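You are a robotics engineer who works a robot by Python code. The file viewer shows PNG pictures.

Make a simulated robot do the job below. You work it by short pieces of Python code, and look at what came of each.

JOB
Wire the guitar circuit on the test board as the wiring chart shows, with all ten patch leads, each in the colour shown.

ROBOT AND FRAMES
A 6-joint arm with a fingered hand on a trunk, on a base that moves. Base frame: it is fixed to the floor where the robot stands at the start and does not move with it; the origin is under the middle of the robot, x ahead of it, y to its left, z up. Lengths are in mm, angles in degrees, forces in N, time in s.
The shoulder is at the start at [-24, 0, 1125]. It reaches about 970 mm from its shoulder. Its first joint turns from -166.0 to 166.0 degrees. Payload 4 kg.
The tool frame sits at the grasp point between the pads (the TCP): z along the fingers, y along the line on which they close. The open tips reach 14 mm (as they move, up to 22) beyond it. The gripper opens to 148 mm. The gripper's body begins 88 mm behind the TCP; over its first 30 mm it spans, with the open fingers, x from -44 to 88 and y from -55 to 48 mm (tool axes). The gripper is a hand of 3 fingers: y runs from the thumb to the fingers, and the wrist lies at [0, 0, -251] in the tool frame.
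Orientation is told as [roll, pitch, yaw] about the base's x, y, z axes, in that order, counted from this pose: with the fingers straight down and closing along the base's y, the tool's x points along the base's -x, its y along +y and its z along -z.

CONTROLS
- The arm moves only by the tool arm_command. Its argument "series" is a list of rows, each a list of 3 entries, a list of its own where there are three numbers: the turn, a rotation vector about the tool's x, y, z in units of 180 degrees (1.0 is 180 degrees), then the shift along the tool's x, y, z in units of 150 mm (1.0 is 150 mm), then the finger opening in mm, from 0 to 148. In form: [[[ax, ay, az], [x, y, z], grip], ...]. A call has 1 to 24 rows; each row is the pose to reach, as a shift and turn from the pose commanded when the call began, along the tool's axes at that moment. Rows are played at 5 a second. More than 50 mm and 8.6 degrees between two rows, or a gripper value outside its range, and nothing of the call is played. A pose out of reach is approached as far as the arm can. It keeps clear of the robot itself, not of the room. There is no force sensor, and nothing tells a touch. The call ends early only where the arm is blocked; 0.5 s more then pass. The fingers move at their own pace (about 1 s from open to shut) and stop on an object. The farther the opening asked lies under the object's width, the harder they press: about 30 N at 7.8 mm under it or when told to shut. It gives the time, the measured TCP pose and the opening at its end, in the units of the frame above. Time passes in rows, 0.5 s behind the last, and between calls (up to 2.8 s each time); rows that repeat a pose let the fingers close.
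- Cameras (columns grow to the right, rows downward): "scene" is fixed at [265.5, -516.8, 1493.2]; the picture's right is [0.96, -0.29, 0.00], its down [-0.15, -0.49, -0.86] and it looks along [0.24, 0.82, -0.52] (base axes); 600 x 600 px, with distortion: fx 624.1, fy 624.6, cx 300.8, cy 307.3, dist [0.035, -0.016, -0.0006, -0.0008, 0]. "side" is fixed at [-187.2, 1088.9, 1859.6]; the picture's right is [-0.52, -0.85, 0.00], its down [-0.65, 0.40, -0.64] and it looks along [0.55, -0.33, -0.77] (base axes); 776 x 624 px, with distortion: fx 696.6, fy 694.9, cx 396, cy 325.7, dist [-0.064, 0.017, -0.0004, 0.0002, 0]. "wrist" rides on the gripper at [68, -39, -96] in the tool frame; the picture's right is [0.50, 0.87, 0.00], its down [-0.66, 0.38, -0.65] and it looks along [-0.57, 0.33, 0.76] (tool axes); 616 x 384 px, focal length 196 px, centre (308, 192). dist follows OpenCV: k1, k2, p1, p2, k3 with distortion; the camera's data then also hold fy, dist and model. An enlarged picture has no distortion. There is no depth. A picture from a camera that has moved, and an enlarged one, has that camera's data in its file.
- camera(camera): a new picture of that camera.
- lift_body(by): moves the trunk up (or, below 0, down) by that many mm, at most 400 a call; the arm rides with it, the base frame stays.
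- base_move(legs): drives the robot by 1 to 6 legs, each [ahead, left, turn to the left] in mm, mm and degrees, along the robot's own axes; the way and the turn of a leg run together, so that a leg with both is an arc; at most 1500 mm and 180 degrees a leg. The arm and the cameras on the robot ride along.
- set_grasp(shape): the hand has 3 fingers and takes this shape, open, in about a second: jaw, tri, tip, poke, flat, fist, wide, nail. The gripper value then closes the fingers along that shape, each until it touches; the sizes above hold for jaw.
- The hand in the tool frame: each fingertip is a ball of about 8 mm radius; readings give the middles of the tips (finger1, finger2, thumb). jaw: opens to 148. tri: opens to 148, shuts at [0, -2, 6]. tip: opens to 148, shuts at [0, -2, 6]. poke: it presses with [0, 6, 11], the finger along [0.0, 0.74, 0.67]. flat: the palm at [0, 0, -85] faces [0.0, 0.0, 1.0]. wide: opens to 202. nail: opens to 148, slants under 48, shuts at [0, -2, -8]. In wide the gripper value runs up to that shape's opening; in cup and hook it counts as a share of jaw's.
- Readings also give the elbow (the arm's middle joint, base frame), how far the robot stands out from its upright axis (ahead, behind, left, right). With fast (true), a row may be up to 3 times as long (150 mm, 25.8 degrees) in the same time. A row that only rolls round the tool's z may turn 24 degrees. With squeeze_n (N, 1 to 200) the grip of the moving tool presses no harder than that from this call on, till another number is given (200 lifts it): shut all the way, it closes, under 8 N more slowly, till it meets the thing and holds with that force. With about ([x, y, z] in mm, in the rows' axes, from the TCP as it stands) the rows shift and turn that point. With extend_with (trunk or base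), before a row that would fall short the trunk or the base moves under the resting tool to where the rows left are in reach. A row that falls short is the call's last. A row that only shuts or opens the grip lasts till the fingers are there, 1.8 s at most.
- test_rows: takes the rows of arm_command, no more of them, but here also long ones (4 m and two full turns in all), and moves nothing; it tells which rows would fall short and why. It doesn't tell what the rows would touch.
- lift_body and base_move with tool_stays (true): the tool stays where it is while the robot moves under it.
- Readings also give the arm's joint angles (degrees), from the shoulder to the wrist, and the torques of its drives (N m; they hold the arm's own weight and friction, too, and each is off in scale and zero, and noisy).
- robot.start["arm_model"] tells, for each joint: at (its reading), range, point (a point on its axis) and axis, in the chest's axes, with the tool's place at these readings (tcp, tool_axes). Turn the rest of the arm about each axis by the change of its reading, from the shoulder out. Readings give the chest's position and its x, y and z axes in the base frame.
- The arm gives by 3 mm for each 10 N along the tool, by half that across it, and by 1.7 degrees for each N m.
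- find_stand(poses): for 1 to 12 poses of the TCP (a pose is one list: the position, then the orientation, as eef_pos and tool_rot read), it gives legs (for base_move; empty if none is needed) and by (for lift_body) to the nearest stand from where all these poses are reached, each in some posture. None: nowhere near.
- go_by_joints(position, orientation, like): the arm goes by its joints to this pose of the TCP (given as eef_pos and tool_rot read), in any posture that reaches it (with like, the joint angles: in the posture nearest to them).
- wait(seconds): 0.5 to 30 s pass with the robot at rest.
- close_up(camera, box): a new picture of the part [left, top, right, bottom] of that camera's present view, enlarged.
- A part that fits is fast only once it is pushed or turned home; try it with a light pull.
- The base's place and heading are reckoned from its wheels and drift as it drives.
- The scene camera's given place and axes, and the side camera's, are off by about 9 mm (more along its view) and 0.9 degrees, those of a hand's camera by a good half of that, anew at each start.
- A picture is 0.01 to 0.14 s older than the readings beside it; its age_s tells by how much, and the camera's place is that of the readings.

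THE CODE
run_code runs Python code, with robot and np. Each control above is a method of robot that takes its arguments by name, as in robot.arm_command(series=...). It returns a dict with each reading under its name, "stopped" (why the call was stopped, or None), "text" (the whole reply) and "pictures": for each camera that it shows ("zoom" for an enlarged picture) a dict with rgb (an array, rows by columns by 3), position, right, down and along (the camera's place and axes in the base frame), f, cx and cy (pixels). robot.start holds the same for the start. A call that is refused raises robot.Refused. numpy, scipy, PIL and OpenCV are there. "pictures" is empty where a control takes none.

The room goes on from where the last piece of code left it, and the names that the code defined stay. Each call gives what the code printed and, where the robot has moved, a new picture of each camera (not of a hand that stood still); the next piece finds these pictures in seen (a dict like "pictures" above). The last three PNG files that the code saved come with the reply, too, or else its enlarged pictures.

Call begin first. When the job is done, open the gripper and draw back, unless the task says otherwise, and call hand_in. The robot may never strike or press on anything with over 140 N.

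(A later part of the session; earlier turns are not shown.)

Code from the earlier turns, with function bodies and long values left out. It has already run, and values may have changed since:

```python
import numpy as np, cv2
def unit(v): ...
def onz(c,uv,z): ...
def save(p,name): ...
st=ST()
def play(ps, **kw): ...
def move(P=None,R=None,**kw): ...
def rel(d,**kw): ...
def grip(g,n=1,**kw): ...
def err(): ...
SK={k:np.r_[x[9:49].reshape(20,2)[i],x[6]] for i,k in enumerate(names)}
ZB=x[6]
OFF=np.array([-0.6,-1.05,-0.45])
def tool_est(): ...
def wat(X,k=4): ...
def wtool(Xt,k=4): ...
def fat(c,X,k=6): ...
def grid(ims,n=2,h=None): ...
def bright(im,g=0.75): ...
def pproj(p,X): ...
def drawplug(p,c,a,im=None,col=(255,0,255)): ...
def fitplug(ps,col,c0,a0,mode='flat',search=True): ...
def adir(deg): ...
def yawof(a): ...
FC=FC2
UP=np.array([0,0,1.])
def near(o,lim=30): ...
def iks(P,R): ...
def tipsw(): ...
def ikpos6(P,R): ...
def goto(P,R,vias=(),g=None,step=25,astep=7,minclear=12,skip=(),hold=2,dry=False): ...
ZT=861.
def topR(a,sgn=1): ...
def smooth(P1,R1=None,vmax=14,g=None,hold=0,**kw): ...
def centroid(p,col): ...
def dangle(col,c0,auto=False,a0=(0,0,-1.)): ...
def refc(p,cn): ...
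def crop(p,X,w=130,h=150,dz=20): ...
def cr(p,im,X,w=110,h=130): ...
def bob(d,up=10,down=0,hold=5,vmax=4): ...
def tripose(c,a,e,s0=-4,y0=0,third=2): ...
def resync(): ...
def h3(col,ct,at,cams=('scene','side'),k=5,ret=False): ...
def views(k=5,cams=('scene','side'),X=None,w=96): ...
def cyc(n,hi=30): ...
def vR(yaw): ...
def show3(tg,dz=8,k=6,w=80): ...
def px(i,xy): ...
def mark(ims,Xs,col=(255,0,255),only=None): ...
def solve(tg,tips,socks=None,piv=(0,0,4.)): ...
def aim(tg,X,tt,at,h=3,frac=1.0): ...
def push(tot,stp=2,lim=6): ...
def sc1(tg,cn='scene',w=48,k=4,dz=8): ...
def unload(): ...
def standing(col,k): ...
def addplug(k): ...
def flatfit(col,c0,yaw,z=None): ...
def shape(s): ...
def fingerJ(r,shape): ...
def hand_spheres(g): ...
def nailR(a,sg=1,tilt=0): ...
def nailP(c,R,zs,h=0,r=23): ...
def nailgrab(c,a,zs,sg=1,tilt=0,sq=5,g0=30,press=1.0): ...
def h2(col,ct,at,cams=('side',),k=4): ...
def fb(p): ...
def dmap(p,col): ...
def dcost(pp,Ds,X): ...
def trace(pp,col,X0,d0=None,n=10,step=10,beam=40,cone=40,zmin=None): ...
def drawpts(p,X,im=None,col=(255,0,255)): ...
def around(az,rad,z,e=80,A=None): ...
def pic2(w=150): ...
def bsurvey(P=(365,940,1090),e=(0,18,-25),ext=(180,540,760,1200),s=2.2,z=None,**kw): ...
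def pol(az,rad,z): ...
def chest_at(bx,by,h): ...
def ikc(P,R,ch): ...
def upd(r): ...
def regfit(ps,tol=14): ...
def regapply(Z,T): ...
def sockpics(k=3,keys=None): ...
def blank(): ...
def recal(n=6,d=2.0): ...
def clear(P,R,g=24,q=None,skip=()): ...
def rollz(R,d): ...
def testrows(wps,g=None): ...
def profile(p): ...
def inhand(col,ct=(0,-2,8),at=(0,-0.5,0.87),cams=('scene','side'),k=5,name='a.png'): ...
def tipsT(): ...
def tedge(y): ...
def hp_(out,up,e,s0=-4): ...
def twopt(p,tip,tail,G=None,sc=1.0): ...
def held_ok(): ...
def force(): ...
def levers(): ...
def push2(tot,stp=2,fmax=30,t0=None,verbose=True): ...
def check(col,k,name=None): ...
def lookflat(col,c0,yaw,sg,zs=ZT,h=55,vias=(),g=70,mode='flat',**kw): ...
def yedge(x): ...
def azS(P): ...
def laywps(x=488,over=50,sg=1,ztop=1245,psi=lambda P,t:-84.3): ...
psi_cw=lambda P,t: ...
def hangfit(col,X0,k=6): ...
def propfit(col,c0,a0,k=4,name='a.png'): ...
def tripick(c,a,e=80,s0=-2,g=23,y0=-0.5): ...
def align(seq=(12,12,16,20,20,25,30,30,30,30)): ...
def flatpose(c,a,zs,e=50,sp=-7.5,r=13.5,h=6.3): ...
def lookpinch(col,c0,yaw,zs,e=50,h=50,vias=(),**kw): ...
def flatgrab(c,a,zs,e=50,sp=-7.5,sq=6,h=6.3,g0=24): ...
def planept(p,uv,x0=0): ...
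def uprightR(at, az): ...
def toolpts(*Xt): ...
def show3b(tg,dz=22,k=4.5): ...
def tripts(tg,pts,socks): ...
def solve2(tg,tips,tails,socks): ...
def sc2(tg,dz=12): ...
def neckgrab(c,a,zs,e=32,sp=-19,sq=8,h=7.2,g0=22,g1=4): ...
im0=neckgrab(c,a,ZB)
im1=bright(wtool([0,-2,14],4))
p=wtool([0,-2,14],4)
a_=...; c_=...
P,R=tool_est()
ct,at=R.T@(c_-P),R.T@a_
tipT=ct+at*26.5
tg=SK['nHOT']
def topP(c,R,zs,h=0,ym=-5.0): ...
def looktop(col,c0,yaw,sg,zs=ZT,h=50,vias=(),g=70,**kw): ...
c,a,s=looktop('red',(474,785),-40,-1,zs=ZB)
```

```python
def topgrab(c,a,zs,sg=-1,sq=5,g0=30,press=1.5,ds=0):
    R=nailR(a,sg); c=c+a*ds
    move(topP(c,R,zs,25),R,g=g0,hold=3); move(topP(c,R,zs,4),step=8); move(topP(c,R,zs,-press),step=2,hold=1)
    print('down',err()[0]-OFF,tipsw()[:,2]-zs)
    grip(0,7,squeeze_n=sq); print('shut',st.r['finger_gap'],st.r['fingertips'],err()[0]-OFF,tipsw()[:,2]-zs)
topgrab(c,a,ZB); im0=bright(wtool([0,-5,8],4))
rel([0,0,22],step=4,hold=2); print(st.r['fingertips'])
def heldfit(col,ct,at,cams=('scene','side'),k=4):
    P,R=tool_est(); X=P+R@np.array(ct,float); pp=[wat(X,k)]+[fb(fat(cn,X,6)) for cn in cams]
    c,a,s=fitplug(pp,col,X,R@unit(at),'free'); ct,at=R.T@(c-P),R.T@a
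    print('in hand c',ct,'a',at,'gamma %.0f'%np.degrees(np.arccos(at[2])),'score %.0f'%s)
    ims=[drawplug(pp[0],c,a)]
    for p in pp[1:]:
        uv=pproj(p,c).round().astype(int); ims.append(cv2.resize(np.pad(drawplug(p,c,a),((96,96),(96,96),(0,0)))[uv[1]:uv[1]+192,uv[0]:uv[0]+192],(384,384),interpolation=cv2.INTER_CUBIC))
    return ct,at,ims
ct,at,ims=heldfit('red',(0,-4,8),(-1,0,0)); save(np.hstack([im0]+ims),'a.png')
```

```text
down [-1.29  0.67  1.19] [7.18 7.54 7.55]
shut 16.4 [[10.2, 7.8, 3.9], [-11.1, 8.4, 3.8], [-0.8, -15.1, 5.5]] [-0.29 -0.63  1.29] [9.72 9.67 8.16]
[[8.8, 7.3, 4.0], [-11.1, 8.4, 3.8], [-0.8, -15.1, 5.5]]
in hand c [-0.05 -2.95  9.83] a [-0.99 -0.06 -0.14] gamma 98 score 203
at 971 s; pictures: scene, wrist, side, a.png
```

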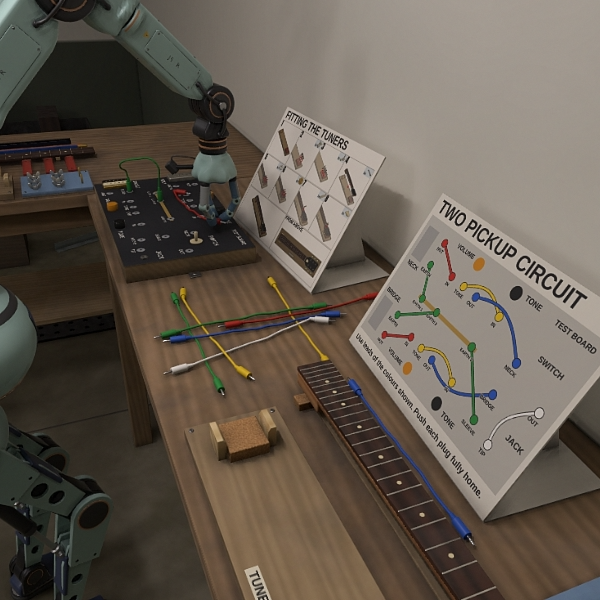

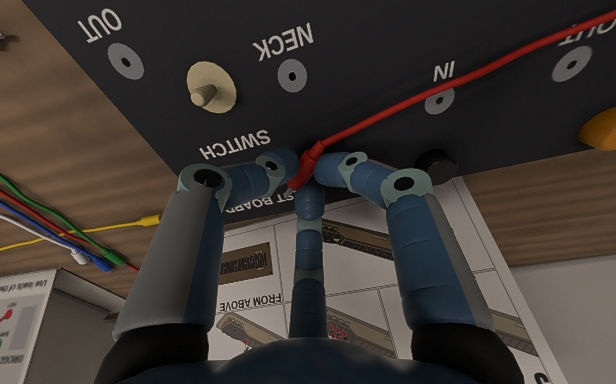

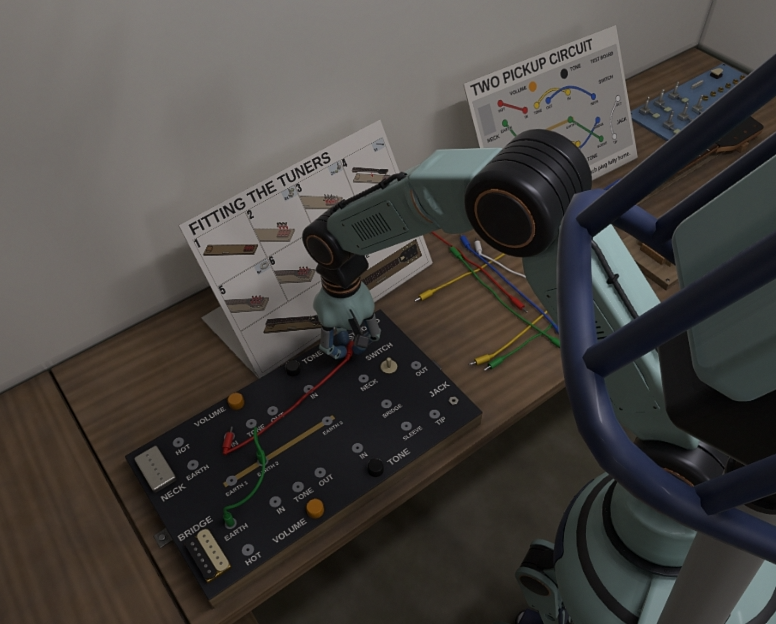

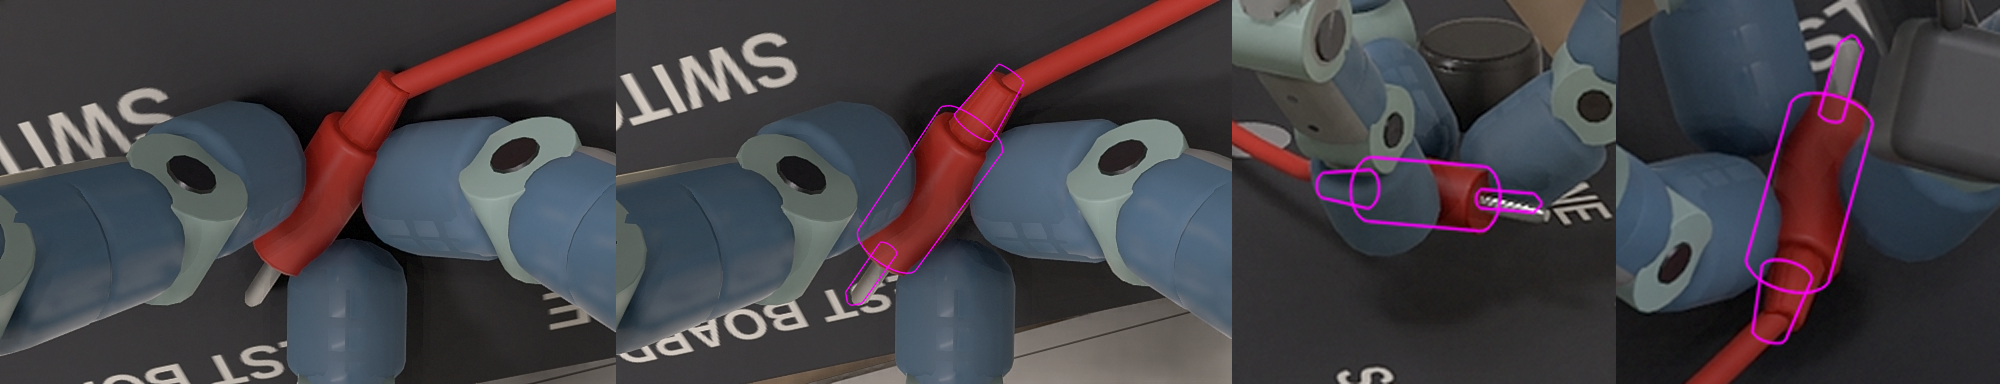

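```python
rel([0,0,-20],step=5,hold=1); t0=force(); lg=push2(7.5,1.5,13,t0)
print(tipsw()[:,2]-ZB)
rel([0,0,26],step=4,hold=2); print(st.r['fingertips'])
P,R=tool_est(); X=P+R@np.array([0,-4,8.]); ims=show3b(X-[0,0,22]); save(np.hstack(mark(ims,toolpts(np.array([-26.5,-4,8]),np.array([23,-4,8.])))),'a.png')
```

```text
-2 z 914.9 [0.1 1.1 1. ] F [3. 0.] r [11.4 13.5 15.1] y [  7.3   8.8 -15.1] z [4.  4.8 5.5]
-3 z 914.7 [-0.1  0.8  2.3] F [4. 4.] r [11.4 13.5 14.4] y [  7.3   8.8 -14.4] z [4.  4.8 4.9]
-4 z 914.6 [0.  0.9 3.7] F [7. 5.] r [11.4 13.5 14.4] y [  7.3   8.8 -14.4] z [4.  4.8 4.9]
-6 z 914.5 [-1.3  0.2  5.1] F [12. 10.] r [11.4 13.5 14.4] y [  7.3   8.8 -14.4] z [4.  4.8 4.9]
-8 z 914.3 [-1.3  0.2  6.4] F [13. 12.] r [11.4 13.5 14.4] y [  7.3   8.8 -14.4] z [4.  4.8 4.9]
[9.18 8.31 8.36]
[[8.8, 7.3, 4.0], [-10.2, 8.8, 4.8], [-0.4, -15.2, 6.7]]
at 977 s; pictures: scene, wrist, side, a.png
```

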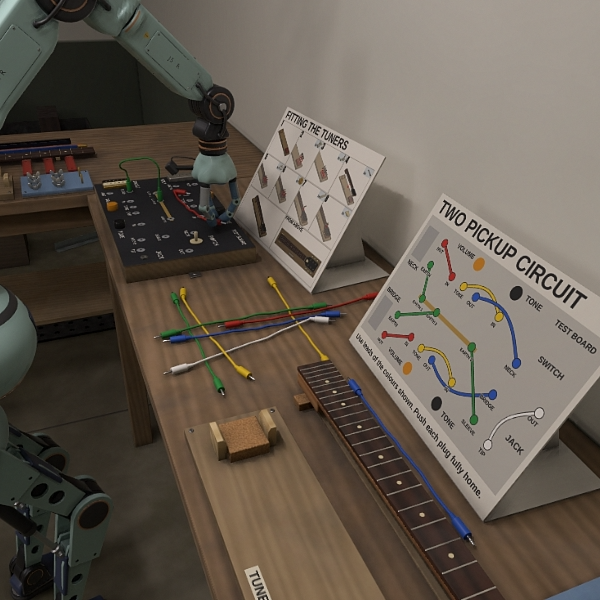

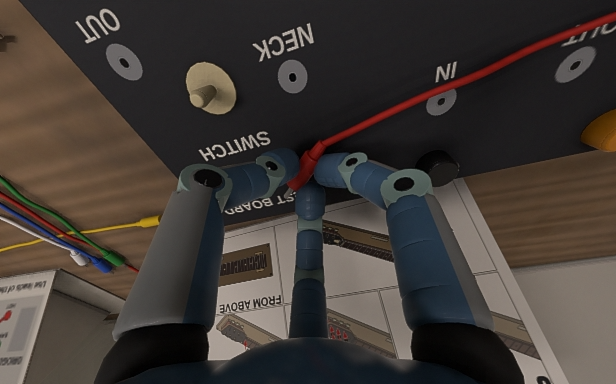

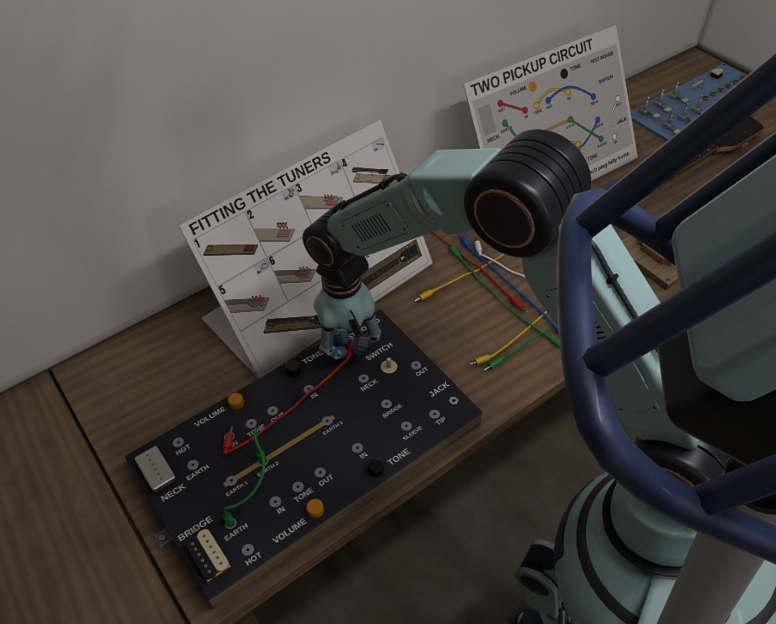

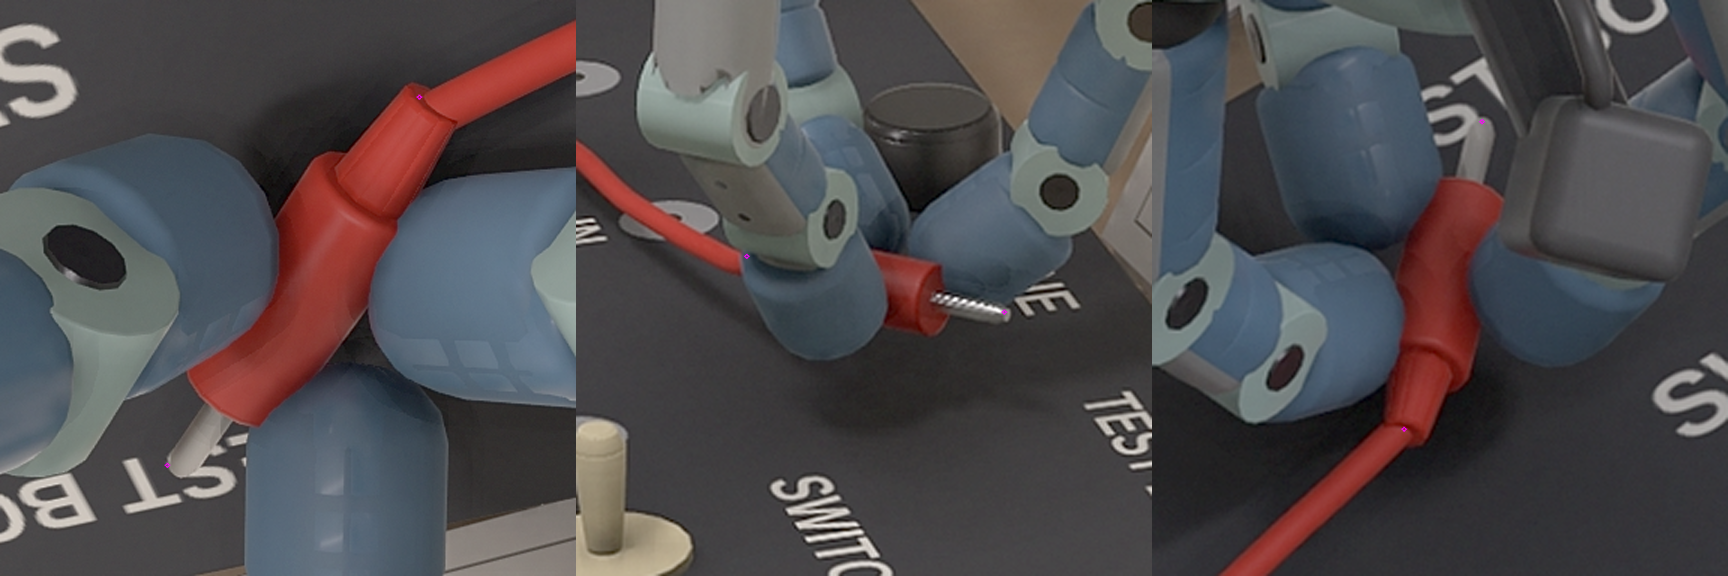

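```python
tipT=np.array([-26.7,-3.6,7.8]); tailT=np.array([23,-3.6,7.8])
tg=SK['ntIN']; AZ=-84
def Rt(az,tau,sg=-1): return nailR(adir(az),sg,-tau)
for tau in (48,52,56):
    R=Rt(AZ,tau); Pv=tg+[0,0,-2]-R@tipT; q=ikpos6(Pv,R); print(tau,q.round(),near(clear(Pv,R,12,q),25),((Pv+R@tipsT().T[:,1])-tg)[2])
R=Rt(AZ,52); Pv=tg+[0,0,7]-R@tipT
goto(Pv+[0,0,25],R,step=10,astep=4,hold=1); move(Pv-OFF,step=6,hold=2); print(st.r['fingertips'],err())
ims=show3b(tg,dz=14); save(np.hstack(mark(ims,[tg]+toolpts(tipT,tailT))),'a.png')
```

```text
48 [ 16.  37.   0. 103.  71.  53. -49.] {'board': (4.3, 'f1'), 'knobs': (13.3, 'f1')} 12.269281439453607
52 [ 17.  39.   0. 104.  75.  57. -53.] {'board': (4.1, 'f1'), 'knobs': (13.7, 'f1')} 12.849161860487925
56 [ 19.  40.   0. 104.  77.  60. -56.] {'board': (2.9, 'f1'), 'knobs': (14.1, 'f1')} 13.356698657570519
  ok end q [ 17.59  34.64   0.   104.03  72.28  57.97 -48.6 ] {}
[[8.8, 7.3, 4.0], [-10.2, 8.8, 4.8], [0.7, -13.8, 6.7]] (array([-1.24, -0.2 , -2.6 ]), array([-0.09, -0.07,  0.12]))
at 982 s; pictures: scene, wrist, side, a.png
```

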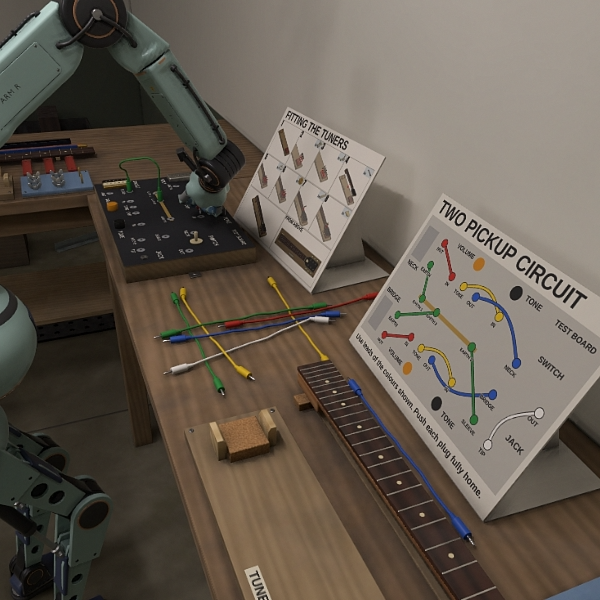

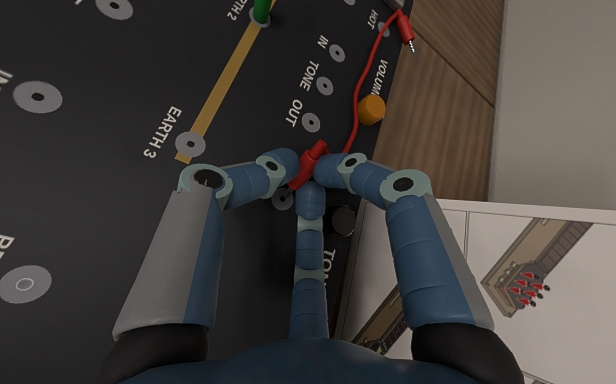

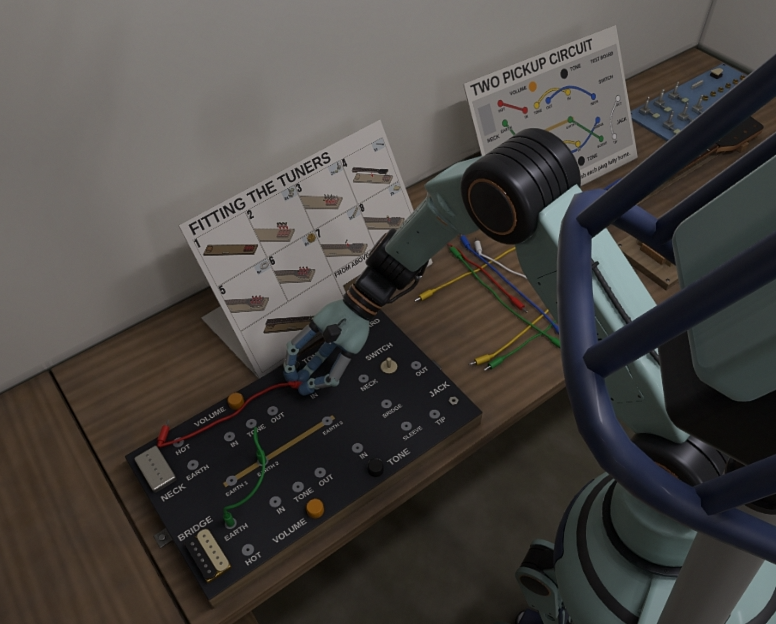

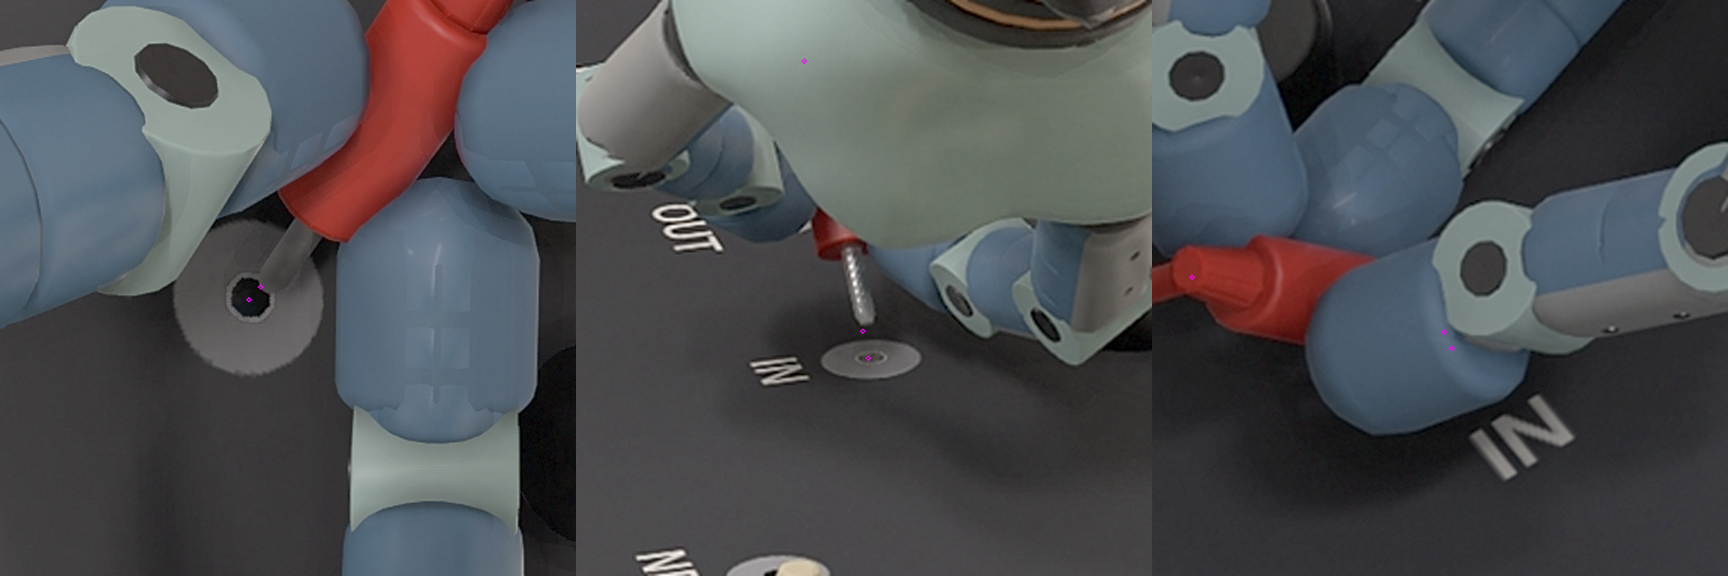

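```python
X,e=tripts(tg,[(272,283),(866,320),None],[(250,297),(870,358),None]); P,R=tool_est(); print(X-tg,e,R.T@(X-P))
tt=R.T@(X-P); ah=adir(AZ); ax=st.Rc@np.array([-1.,0,0])
goal=tg+ah*0.9-UP*2.0
move(st.Pc+(goal-ax*5-X),step=3,hold=2); t0=force(); rel(ax*5,step=1,hold=2); print('F',(force()-t0)/levers(),err()[0]-OFF,st.r['fingertips'])
def pic2(tg):
    return np.vstack([cv2.resize(sc1(tg,dz=12,w=64,k=3),(384,384)),cv2.resize(bright(wtool([-6,-4,12],4.5),0.65),(384,240),interpolation=cv2.INTER_AREA)])
ims=[pic2(tg)]
G0=np.array([0,tt[1],tt[2]]); L0=-tt[0]; G1=np.array([0,0,6.]); Tc=st.Pc+st.Rc@tt   # tip in commanded coordinates
def pivpose(psi,tau,press):
    th=np.radians((psi-52)+(52-tau)); w=np.sin(min(th,np.pi/2))**2; G=G0+(G1-G0)*w
    u=-ah*np.cos(np.radians(psi))+UP*np.sin(np.radians(psi)); Tt=Tc-ah*0.9*min(1,(psi-52)/38)
    R=Rt(AZ,tau); return Tt+u*(L0-press)-R@G,R
for psi,tau in [(62,52),(72,52),(80,48),(86,36)]:
    P_,R_=pivpose(psi,tau,1.5); move(P_,R_,step=1.2,astep=2.5,hold=1)
    print(psi,tau,'F',((force()-t0)/levers()).round(1),(err()[0]-OFF).round(1),st.r['fingertips']); ims.append(pic2(tg))
    if not held_ok(): break
save(np.hstack(ims),'a.png')
```

```text
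[-0.11  1.04  6.79] [0.03 0.03] [-25.07  -3.1    6.76]
F [-0.29 -1.04] [-0.45 -0.52 -0.37] [[8.8, 7.3, 4.0], [-10.2, 8.8, 4.8], [0.7, -13.8, 6.7]]
62 52 F [ 0.3 -1.1] [-0.7  1.1 -0.7] [[9.0, 5.4, 3.9], [-8.7, 5.4, 3.5], [0.7, -9.9, 4.0]]
72 52 F [ 0.6 -0.7] [-1.   1.6 -0.7] [[6.5, 3.7, 5.5], [-6.1, 4.0, 6.4], [-0.2, -7.5, 5.5]]
at 988 s; pictures: scene, wrist, side, a.png
```

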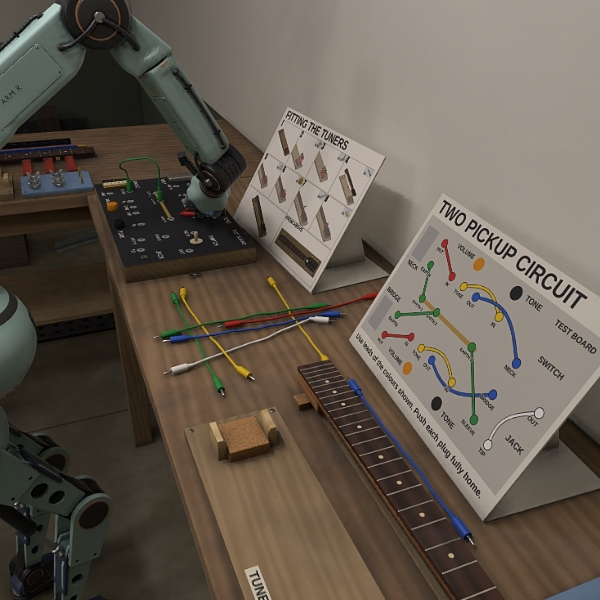

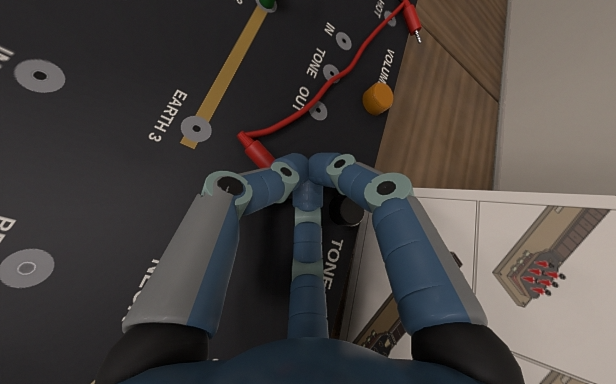

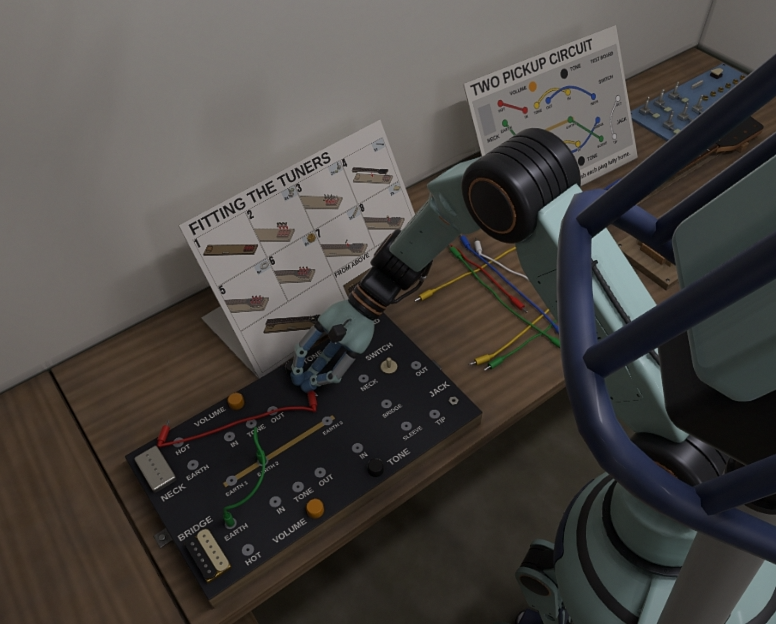

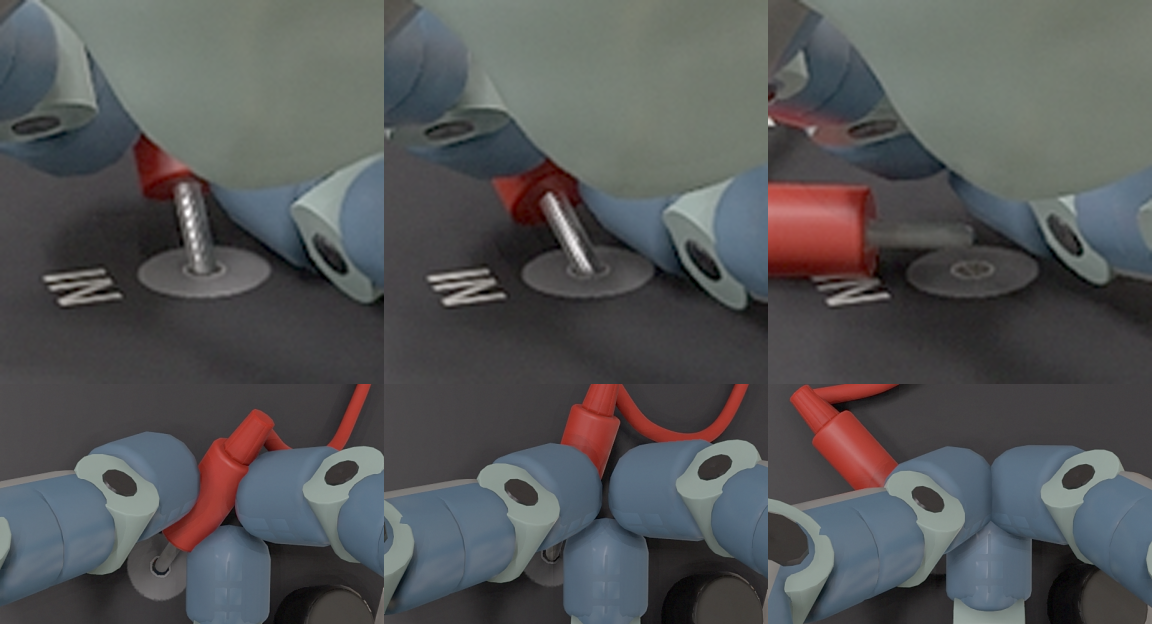

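```python
move(st.Pc-st.Rc[:,2]*15+UP*50,step=15); rel([-10,0,60],step=20)
c0=onz(fb(dict(FC['side'])),(313,402),ZB+6); print(c0)
c,a,s=lookpinch('red',c0,0,ZB,e=40,vias=[[410,860,1040]])
```

```text
[420.48 885.31 907.11]
  ok end q [ -24.7    21.38    0.    130.89 -107.37   43.3   -27.62] {}
plug [424.2  884.84 907.11] yaw -17.8 score 402 {'board': (-0.9, 'f0')} q [ -24.6   21.5    0.   131.1 -108.    43.4  -27.2]
at 999 s; pictures: scene, wrist, side, a.png
```

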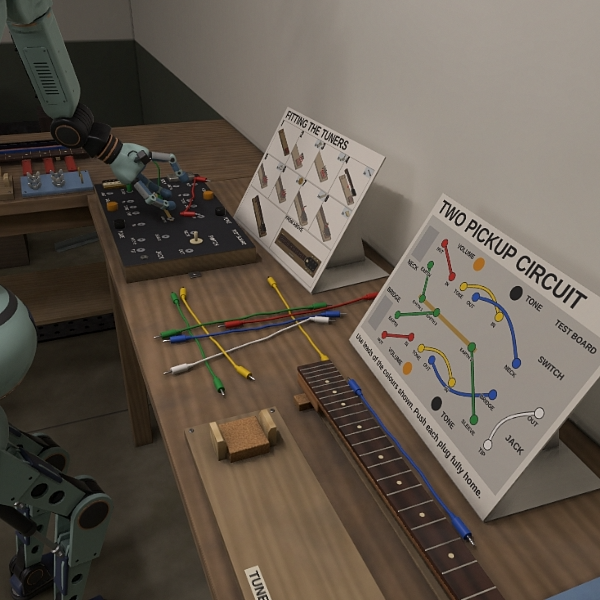

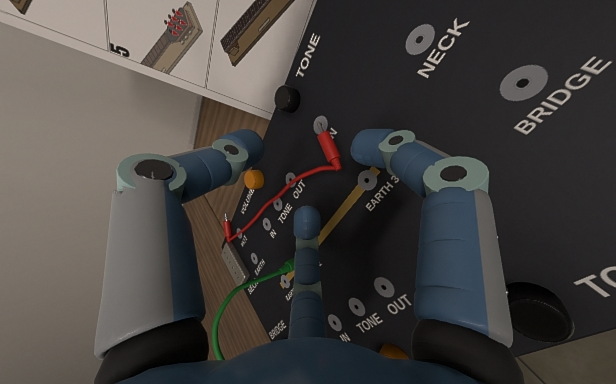

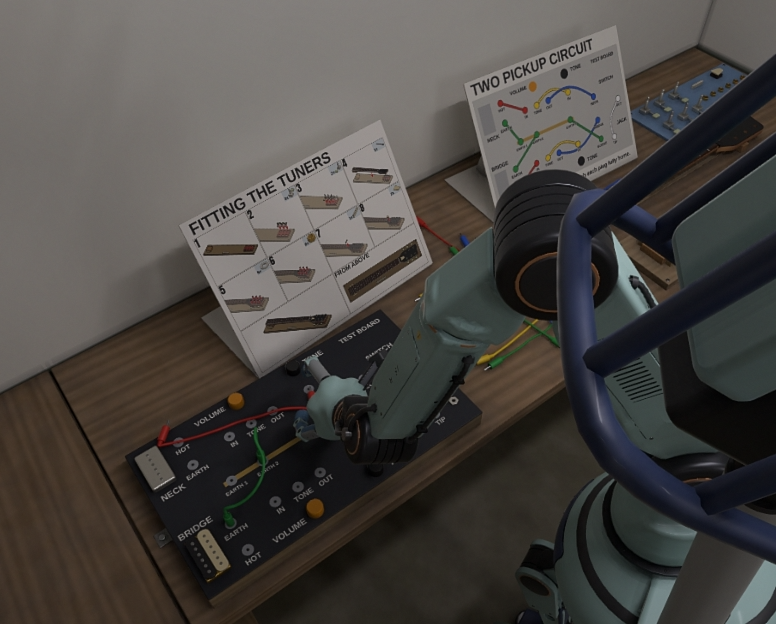

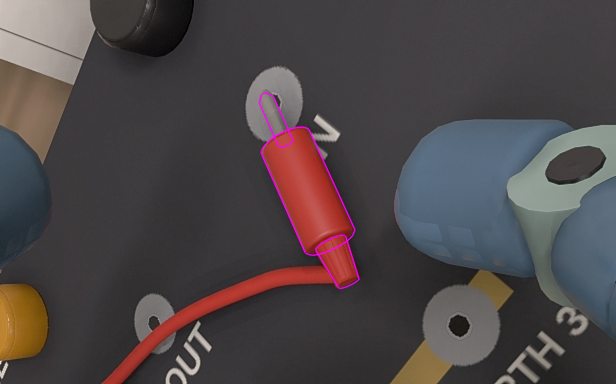

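```python
def pinchgrab(c,a,zs,e=40,sp=-2,sq=8,h=6.3,g0=24,g1=8):
    r0=8+g0/2; P0,R=flatpose(c,a,zs,e,sp,r0,h)
    move(P0+UP*22-R[:,2]*8-OFF,R,g=g0,step=12,astep=4,hold=2); move(P0+UP*4-OFF,step=6); move(P0-OFF,step=2,hold=1)
    print('down',err()[0]-OFF,'tips z',tipsw()[:,2]-zs); im=bright(wtool([0,-2,10],4))
    for g in (20,16,12,g1):
        Pg,_=flatpose(c,a,zs,e,sp,max(8+g/2,11),h); play([(Pg-OFF,R,g)]*(2 if g>g1 else 4),squeeze_n=sq)
        print(g,st.r['fingertips'],(err()[0]-OFF).round(1),'tips z',(tipsw()[:,2]-zs).round(1))
    return im
im0=pinchgrab(c,a,ZB); im1=bright(wtool([0,-2,10],4))
rel([0,0,20],step=4,hold=2); print(st.r['fingertips']); save(np.hstack([im0,im1,bright(wtool([0,-2,10],4))]),'a.png')
```

```text
down [-0.08 -0.    0.79] tips z [ 7.93  8.79 30.21]
20 [[12.8, 6.4, 4.5], [-14.1, 6.3, 4.0], [-0.2, -13.5, 3.6]] [-0.2 -0.3 -0.5] tips z [ 8.4  8.8 24.2]
16 [[12.9, 5.9, 5.0], [-13.0, 5.3, 4.8], [0.4, -14.7, 4.2]] [ 0.1 -0.3 -0.3] tips z [ 8.   8.5 24.2]
12 [[11.9, 5.6, 6.4], [-11.5, 3.9, 5.4], [0.6, -12.9, 5.7]] [ 0.8 -0.1 -0. ] tips z [ 6.8  8.7 21.4]
8 [[11.9, 3.6, 4.9], [-10.8, 2.7, 3.9], [-0.5, -6.8, 2.8]] [-0.3  0.9 -1.2] tips z [ 7.3  8.6 16.6]
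[[11.4, 6.9, 6.8], [-12.2, 7.2, 7.3], [0.2, -12.2, 6.2]]
at 1009 s; pictures: scene, wrist, side, a.png
```

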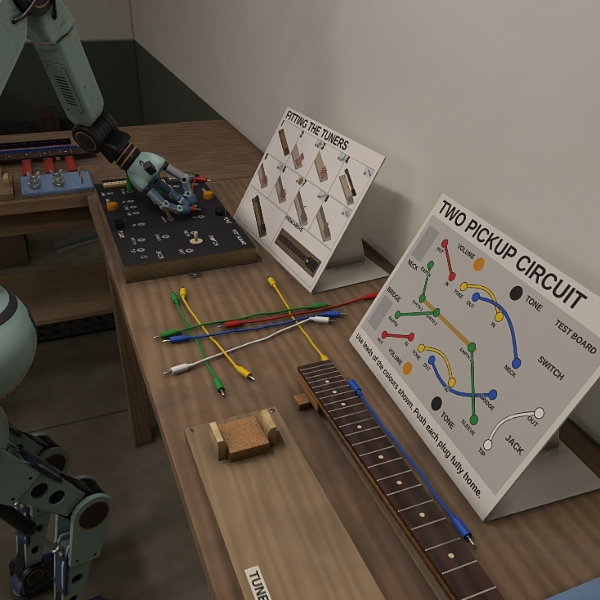

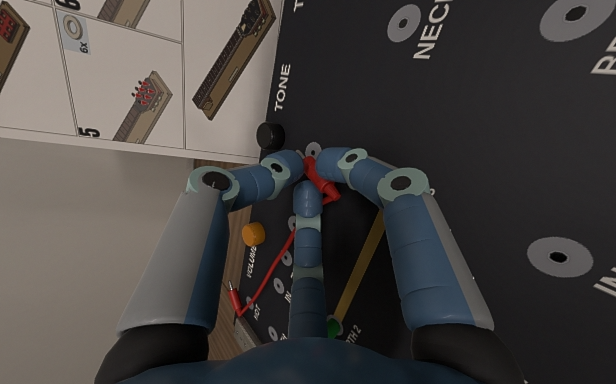

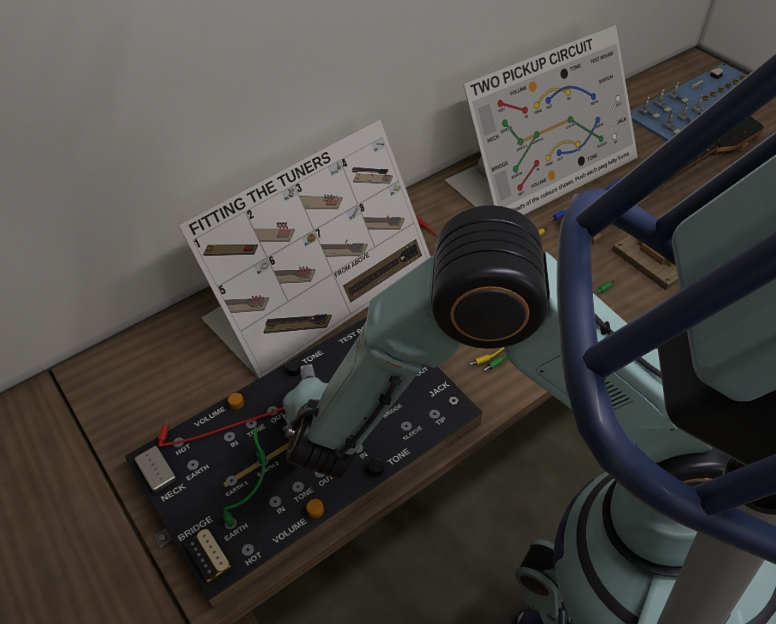

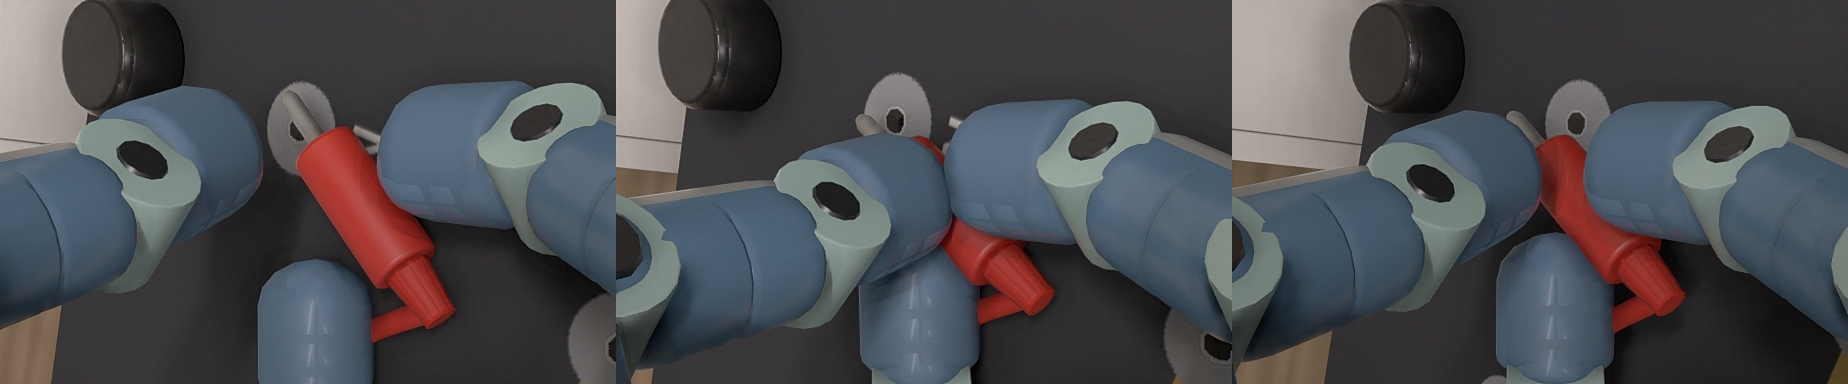

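```python
ims=[]
grip(0,5,squeeze_n=5); print(st.r['fingertips']); ims.append(bright(wtool([0,-2,10],4)))
ct,at,im=heldfit('red',(0,0,8),(0,-0.55,0.83)); print('pair s',(tipsT()[:2].mean(0)-ct)@at,'off',np.cross(tipsT()[:2].mean(0)-ct,at))
save(np.hstack(ims+im),'a.png')
```

```text
[[9.1, 4.9, 6.4], [-9.7, 5.1, 4.9], [0.3, -2.9, 4.9]]
in hand c [-3.24  1.23 -5.32] a [-0.31  0.13  0.94] gamma 20 score -2
pair s 9.878064667576412 off [ 2.14 -6.21  1.56]
at 1010 s; pictures: scene, wrist, side, a.png
```

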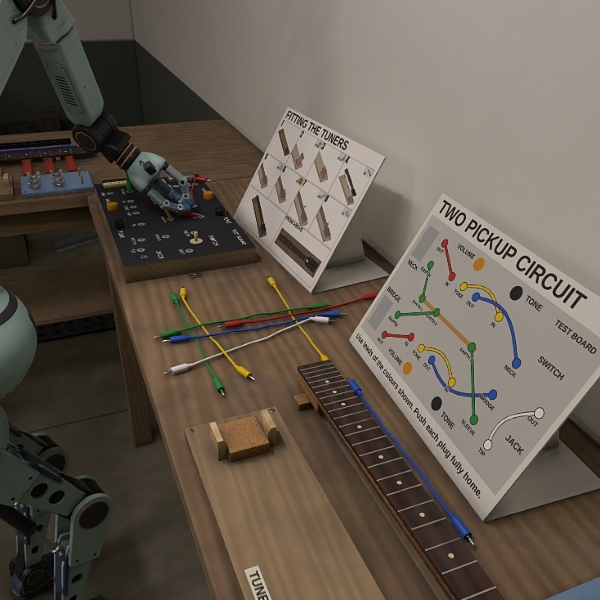

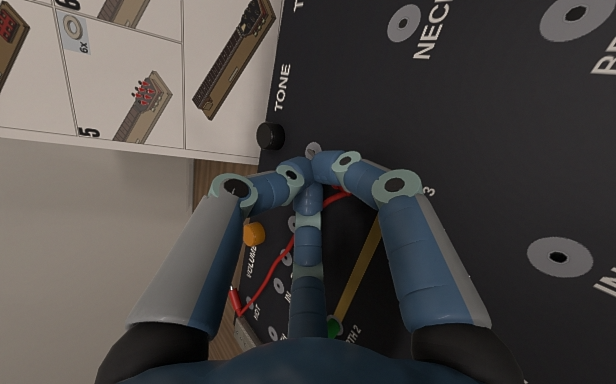

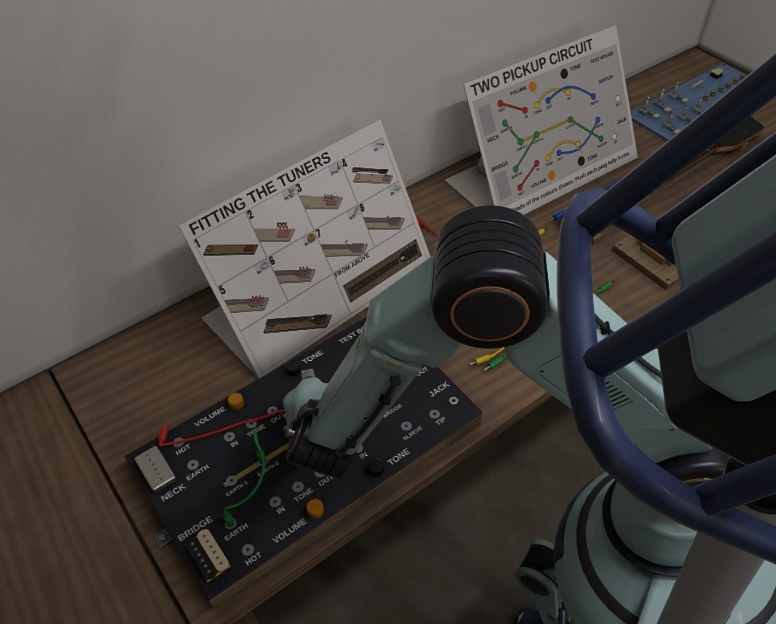

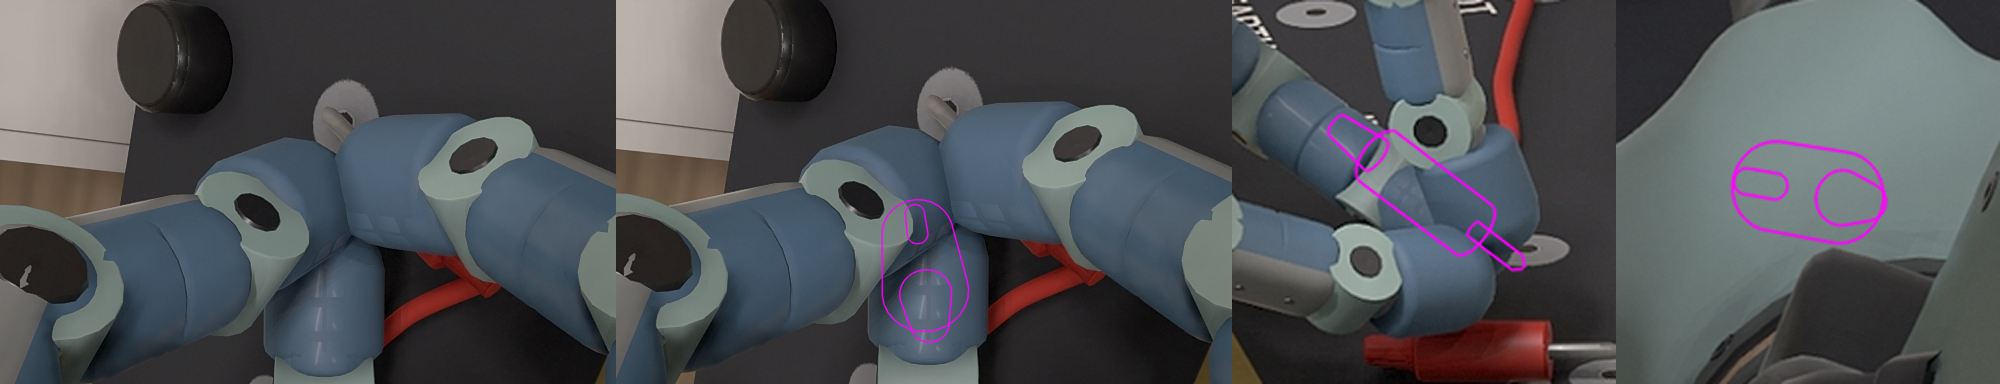

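```python
move(st.Pc-st.Rc[:,2]*15+UP*50,step=15,g=40); rel([0,0,60],step=20)
c,a,s=looktop('red',(424,884),-15,1,zs=ZB,vias=[[410,850,1060]])
```

```text
ok end q [ -4.17  26.87   0.    96.18  -0.73  49.38 139.14] {}
plug [425.96 883.34 907.11] yaw -13.7 score 396 {'board': (9.6, 'f2')} q [ -4.2  27.1   0.   96.3  -0.7  49.1 138.9] [-0.29  1.61 -1.61]
at 1024 s; pictures: scene, wrist, side, a.png
```

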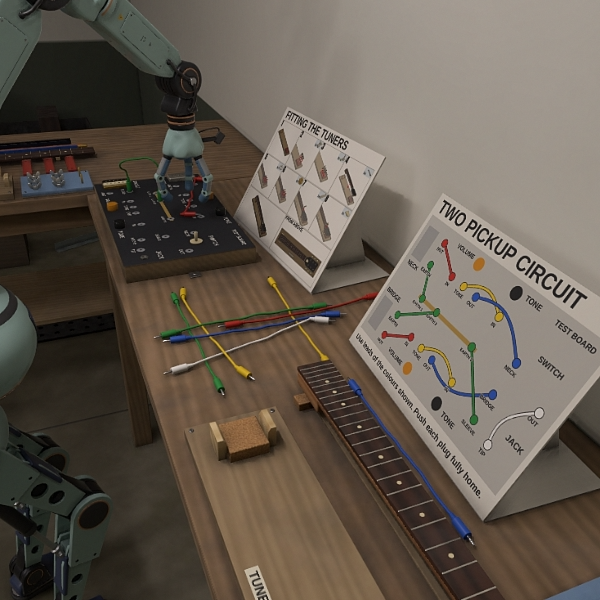

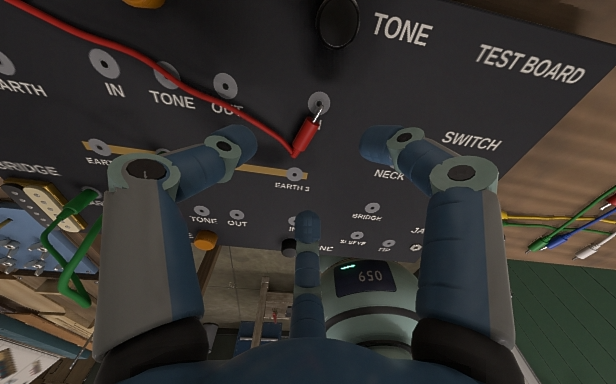

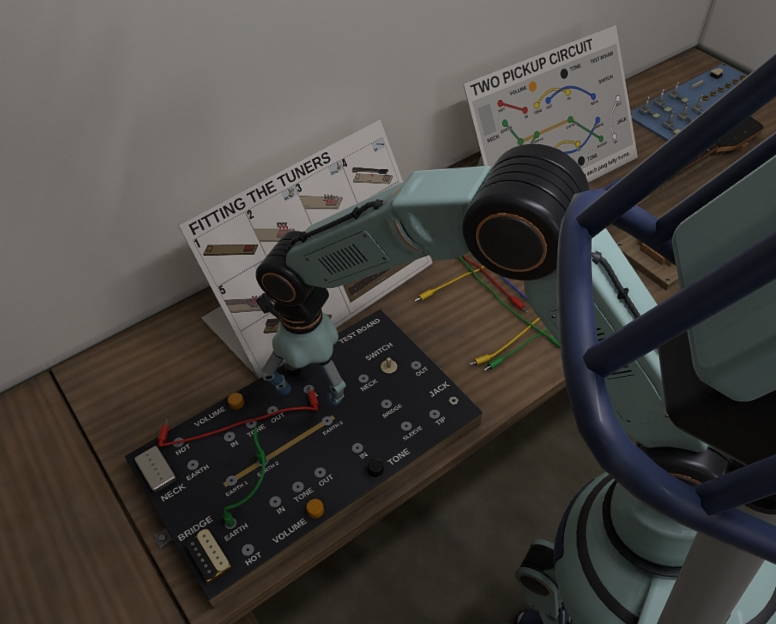

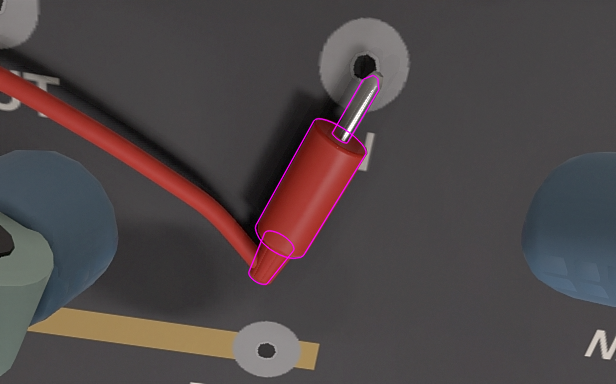

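```python
topgrab(c,a,ZB,sg=1,ds=1.0); rel([0,0,25],step=4,hold=1); print(st.r['fingertips'])
AZ=88; ah=adir(AZ); G0=np.array([0,-3.6,8.0]); W=np.array([425,915,ZB])
def tailpose(tau,h,fw): 
    R=nailR(ah,1,tau); return W+ah*fw+UP*h-R@G0-OFF,R
P_,R_=tailpose(52,30,0); print(near(clear(tailpose(52,12.3,7)[0]+OFF,R_,12,ikpos6(P_,R_)),25))
goto(P_+UP*12,R_,step=10,astep=4,hold=1); move(*tailpose(52,24,0),step=5,hold=2); t0=force(); print(st.r['fingertips'])
def pic3(X):
    p=fb(fat('side',X,6)); uv=pproj(p,X).round().astype(int); s_=np.pad(bright(p,0.65),((100,100),(100,100),(0,0)))[uv[1]:uv[1]+200,uv[0]:uv[0]+200]
    return np.vstack([cv2.resize(s_,(384,384),interpolation=cv2.INTER_CUBIC),cv2.resize(bright(wtool([0,-3,8],4),0.65),(384,240),interpolation=cv2.INTER_AREA)])
ims=[pic3(W+UP*15)]
for h,fw in [(21,0),(18,2.5),(15,5),(12.5,6.5),(10.5,7)]:
    move(*tailpose(52,h,fw),step=1,hold=1); F=(force()-t0)/levers()
    print(h,'F',F.round(1),(err()[0]-OFF).round(1),st.r['fingertips'],(tipsw()[:,2]-ZB).round(1))
    if h<21: ims.append(pic3(W+UP*15))
    if not held_ok() or F.mean()>9: break
save(np.hstack(ims),'a.png')
```

```text
down [-0.54  0.02  1.09] [7.29 6.29 6.39]
shut 17.0 [[10.5, 6.7, 3.4], [-12.8, 8.2, 4.9], [-0.4, -15.0, 4.6]] [1.97 1.62 1.09] [9.96 8.46 8.84]
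[[13.1, 7.3, 4.9], [-12.8, 8.2, 4.9], [0.4, -14.8, 5.6]]
{'board': (-2.5, 'f1')}
  ok end q [ 13.72  31.57   0.   113.66  85.75  50.43 -54.62] {}
[[12.3, 7.2, 4.8], [-13.9, 7.2, 4.6], [0.4, -14.8, 5.6]]
21 F [ 0.2 -0.5] [ 1.   0.1 -0.5] [[12.3, 7.2, 4.8], [-13.9, 7.2, 4.6], [0.4, -14.8, 5.6]] [32.2 11.6 22.2]
18 F [2.2 3. ] [ 0.7 -0.9  0.4] [[12.9, 6.6, 5.2], [-12.1, 7.3, 4.6], [-0.3, -13.7, 5.5]] [30.3 10.9 19.6]
15 F [3.8 2. ] [-1.8  0.1  1.8] [[7.2, 4.4, 2.5], [-6.8, 3.5, 3.0], [0.1, -9.6, 4.2]] [25.9 14.5 19.2]
12.5 F [7.3 3. ] [-0.7 -0.7  2.6] [[8.3, 3.5, 3.7], [-6.5, 3.5, 3.0], [-0.5, -10.8, 4.7]] [24.3 13.  16.7]
10.5 F [7.8 5.5] [-0.7 -0.3  4.3] [[8.3, 3.5, 3.7], [-4.5, 5.6, 2.3], [-0.5, -10.8, 4.7]] [24.  14.7 16.4]
at 1047 s; pictures: scene, wrist, side, a.png
```

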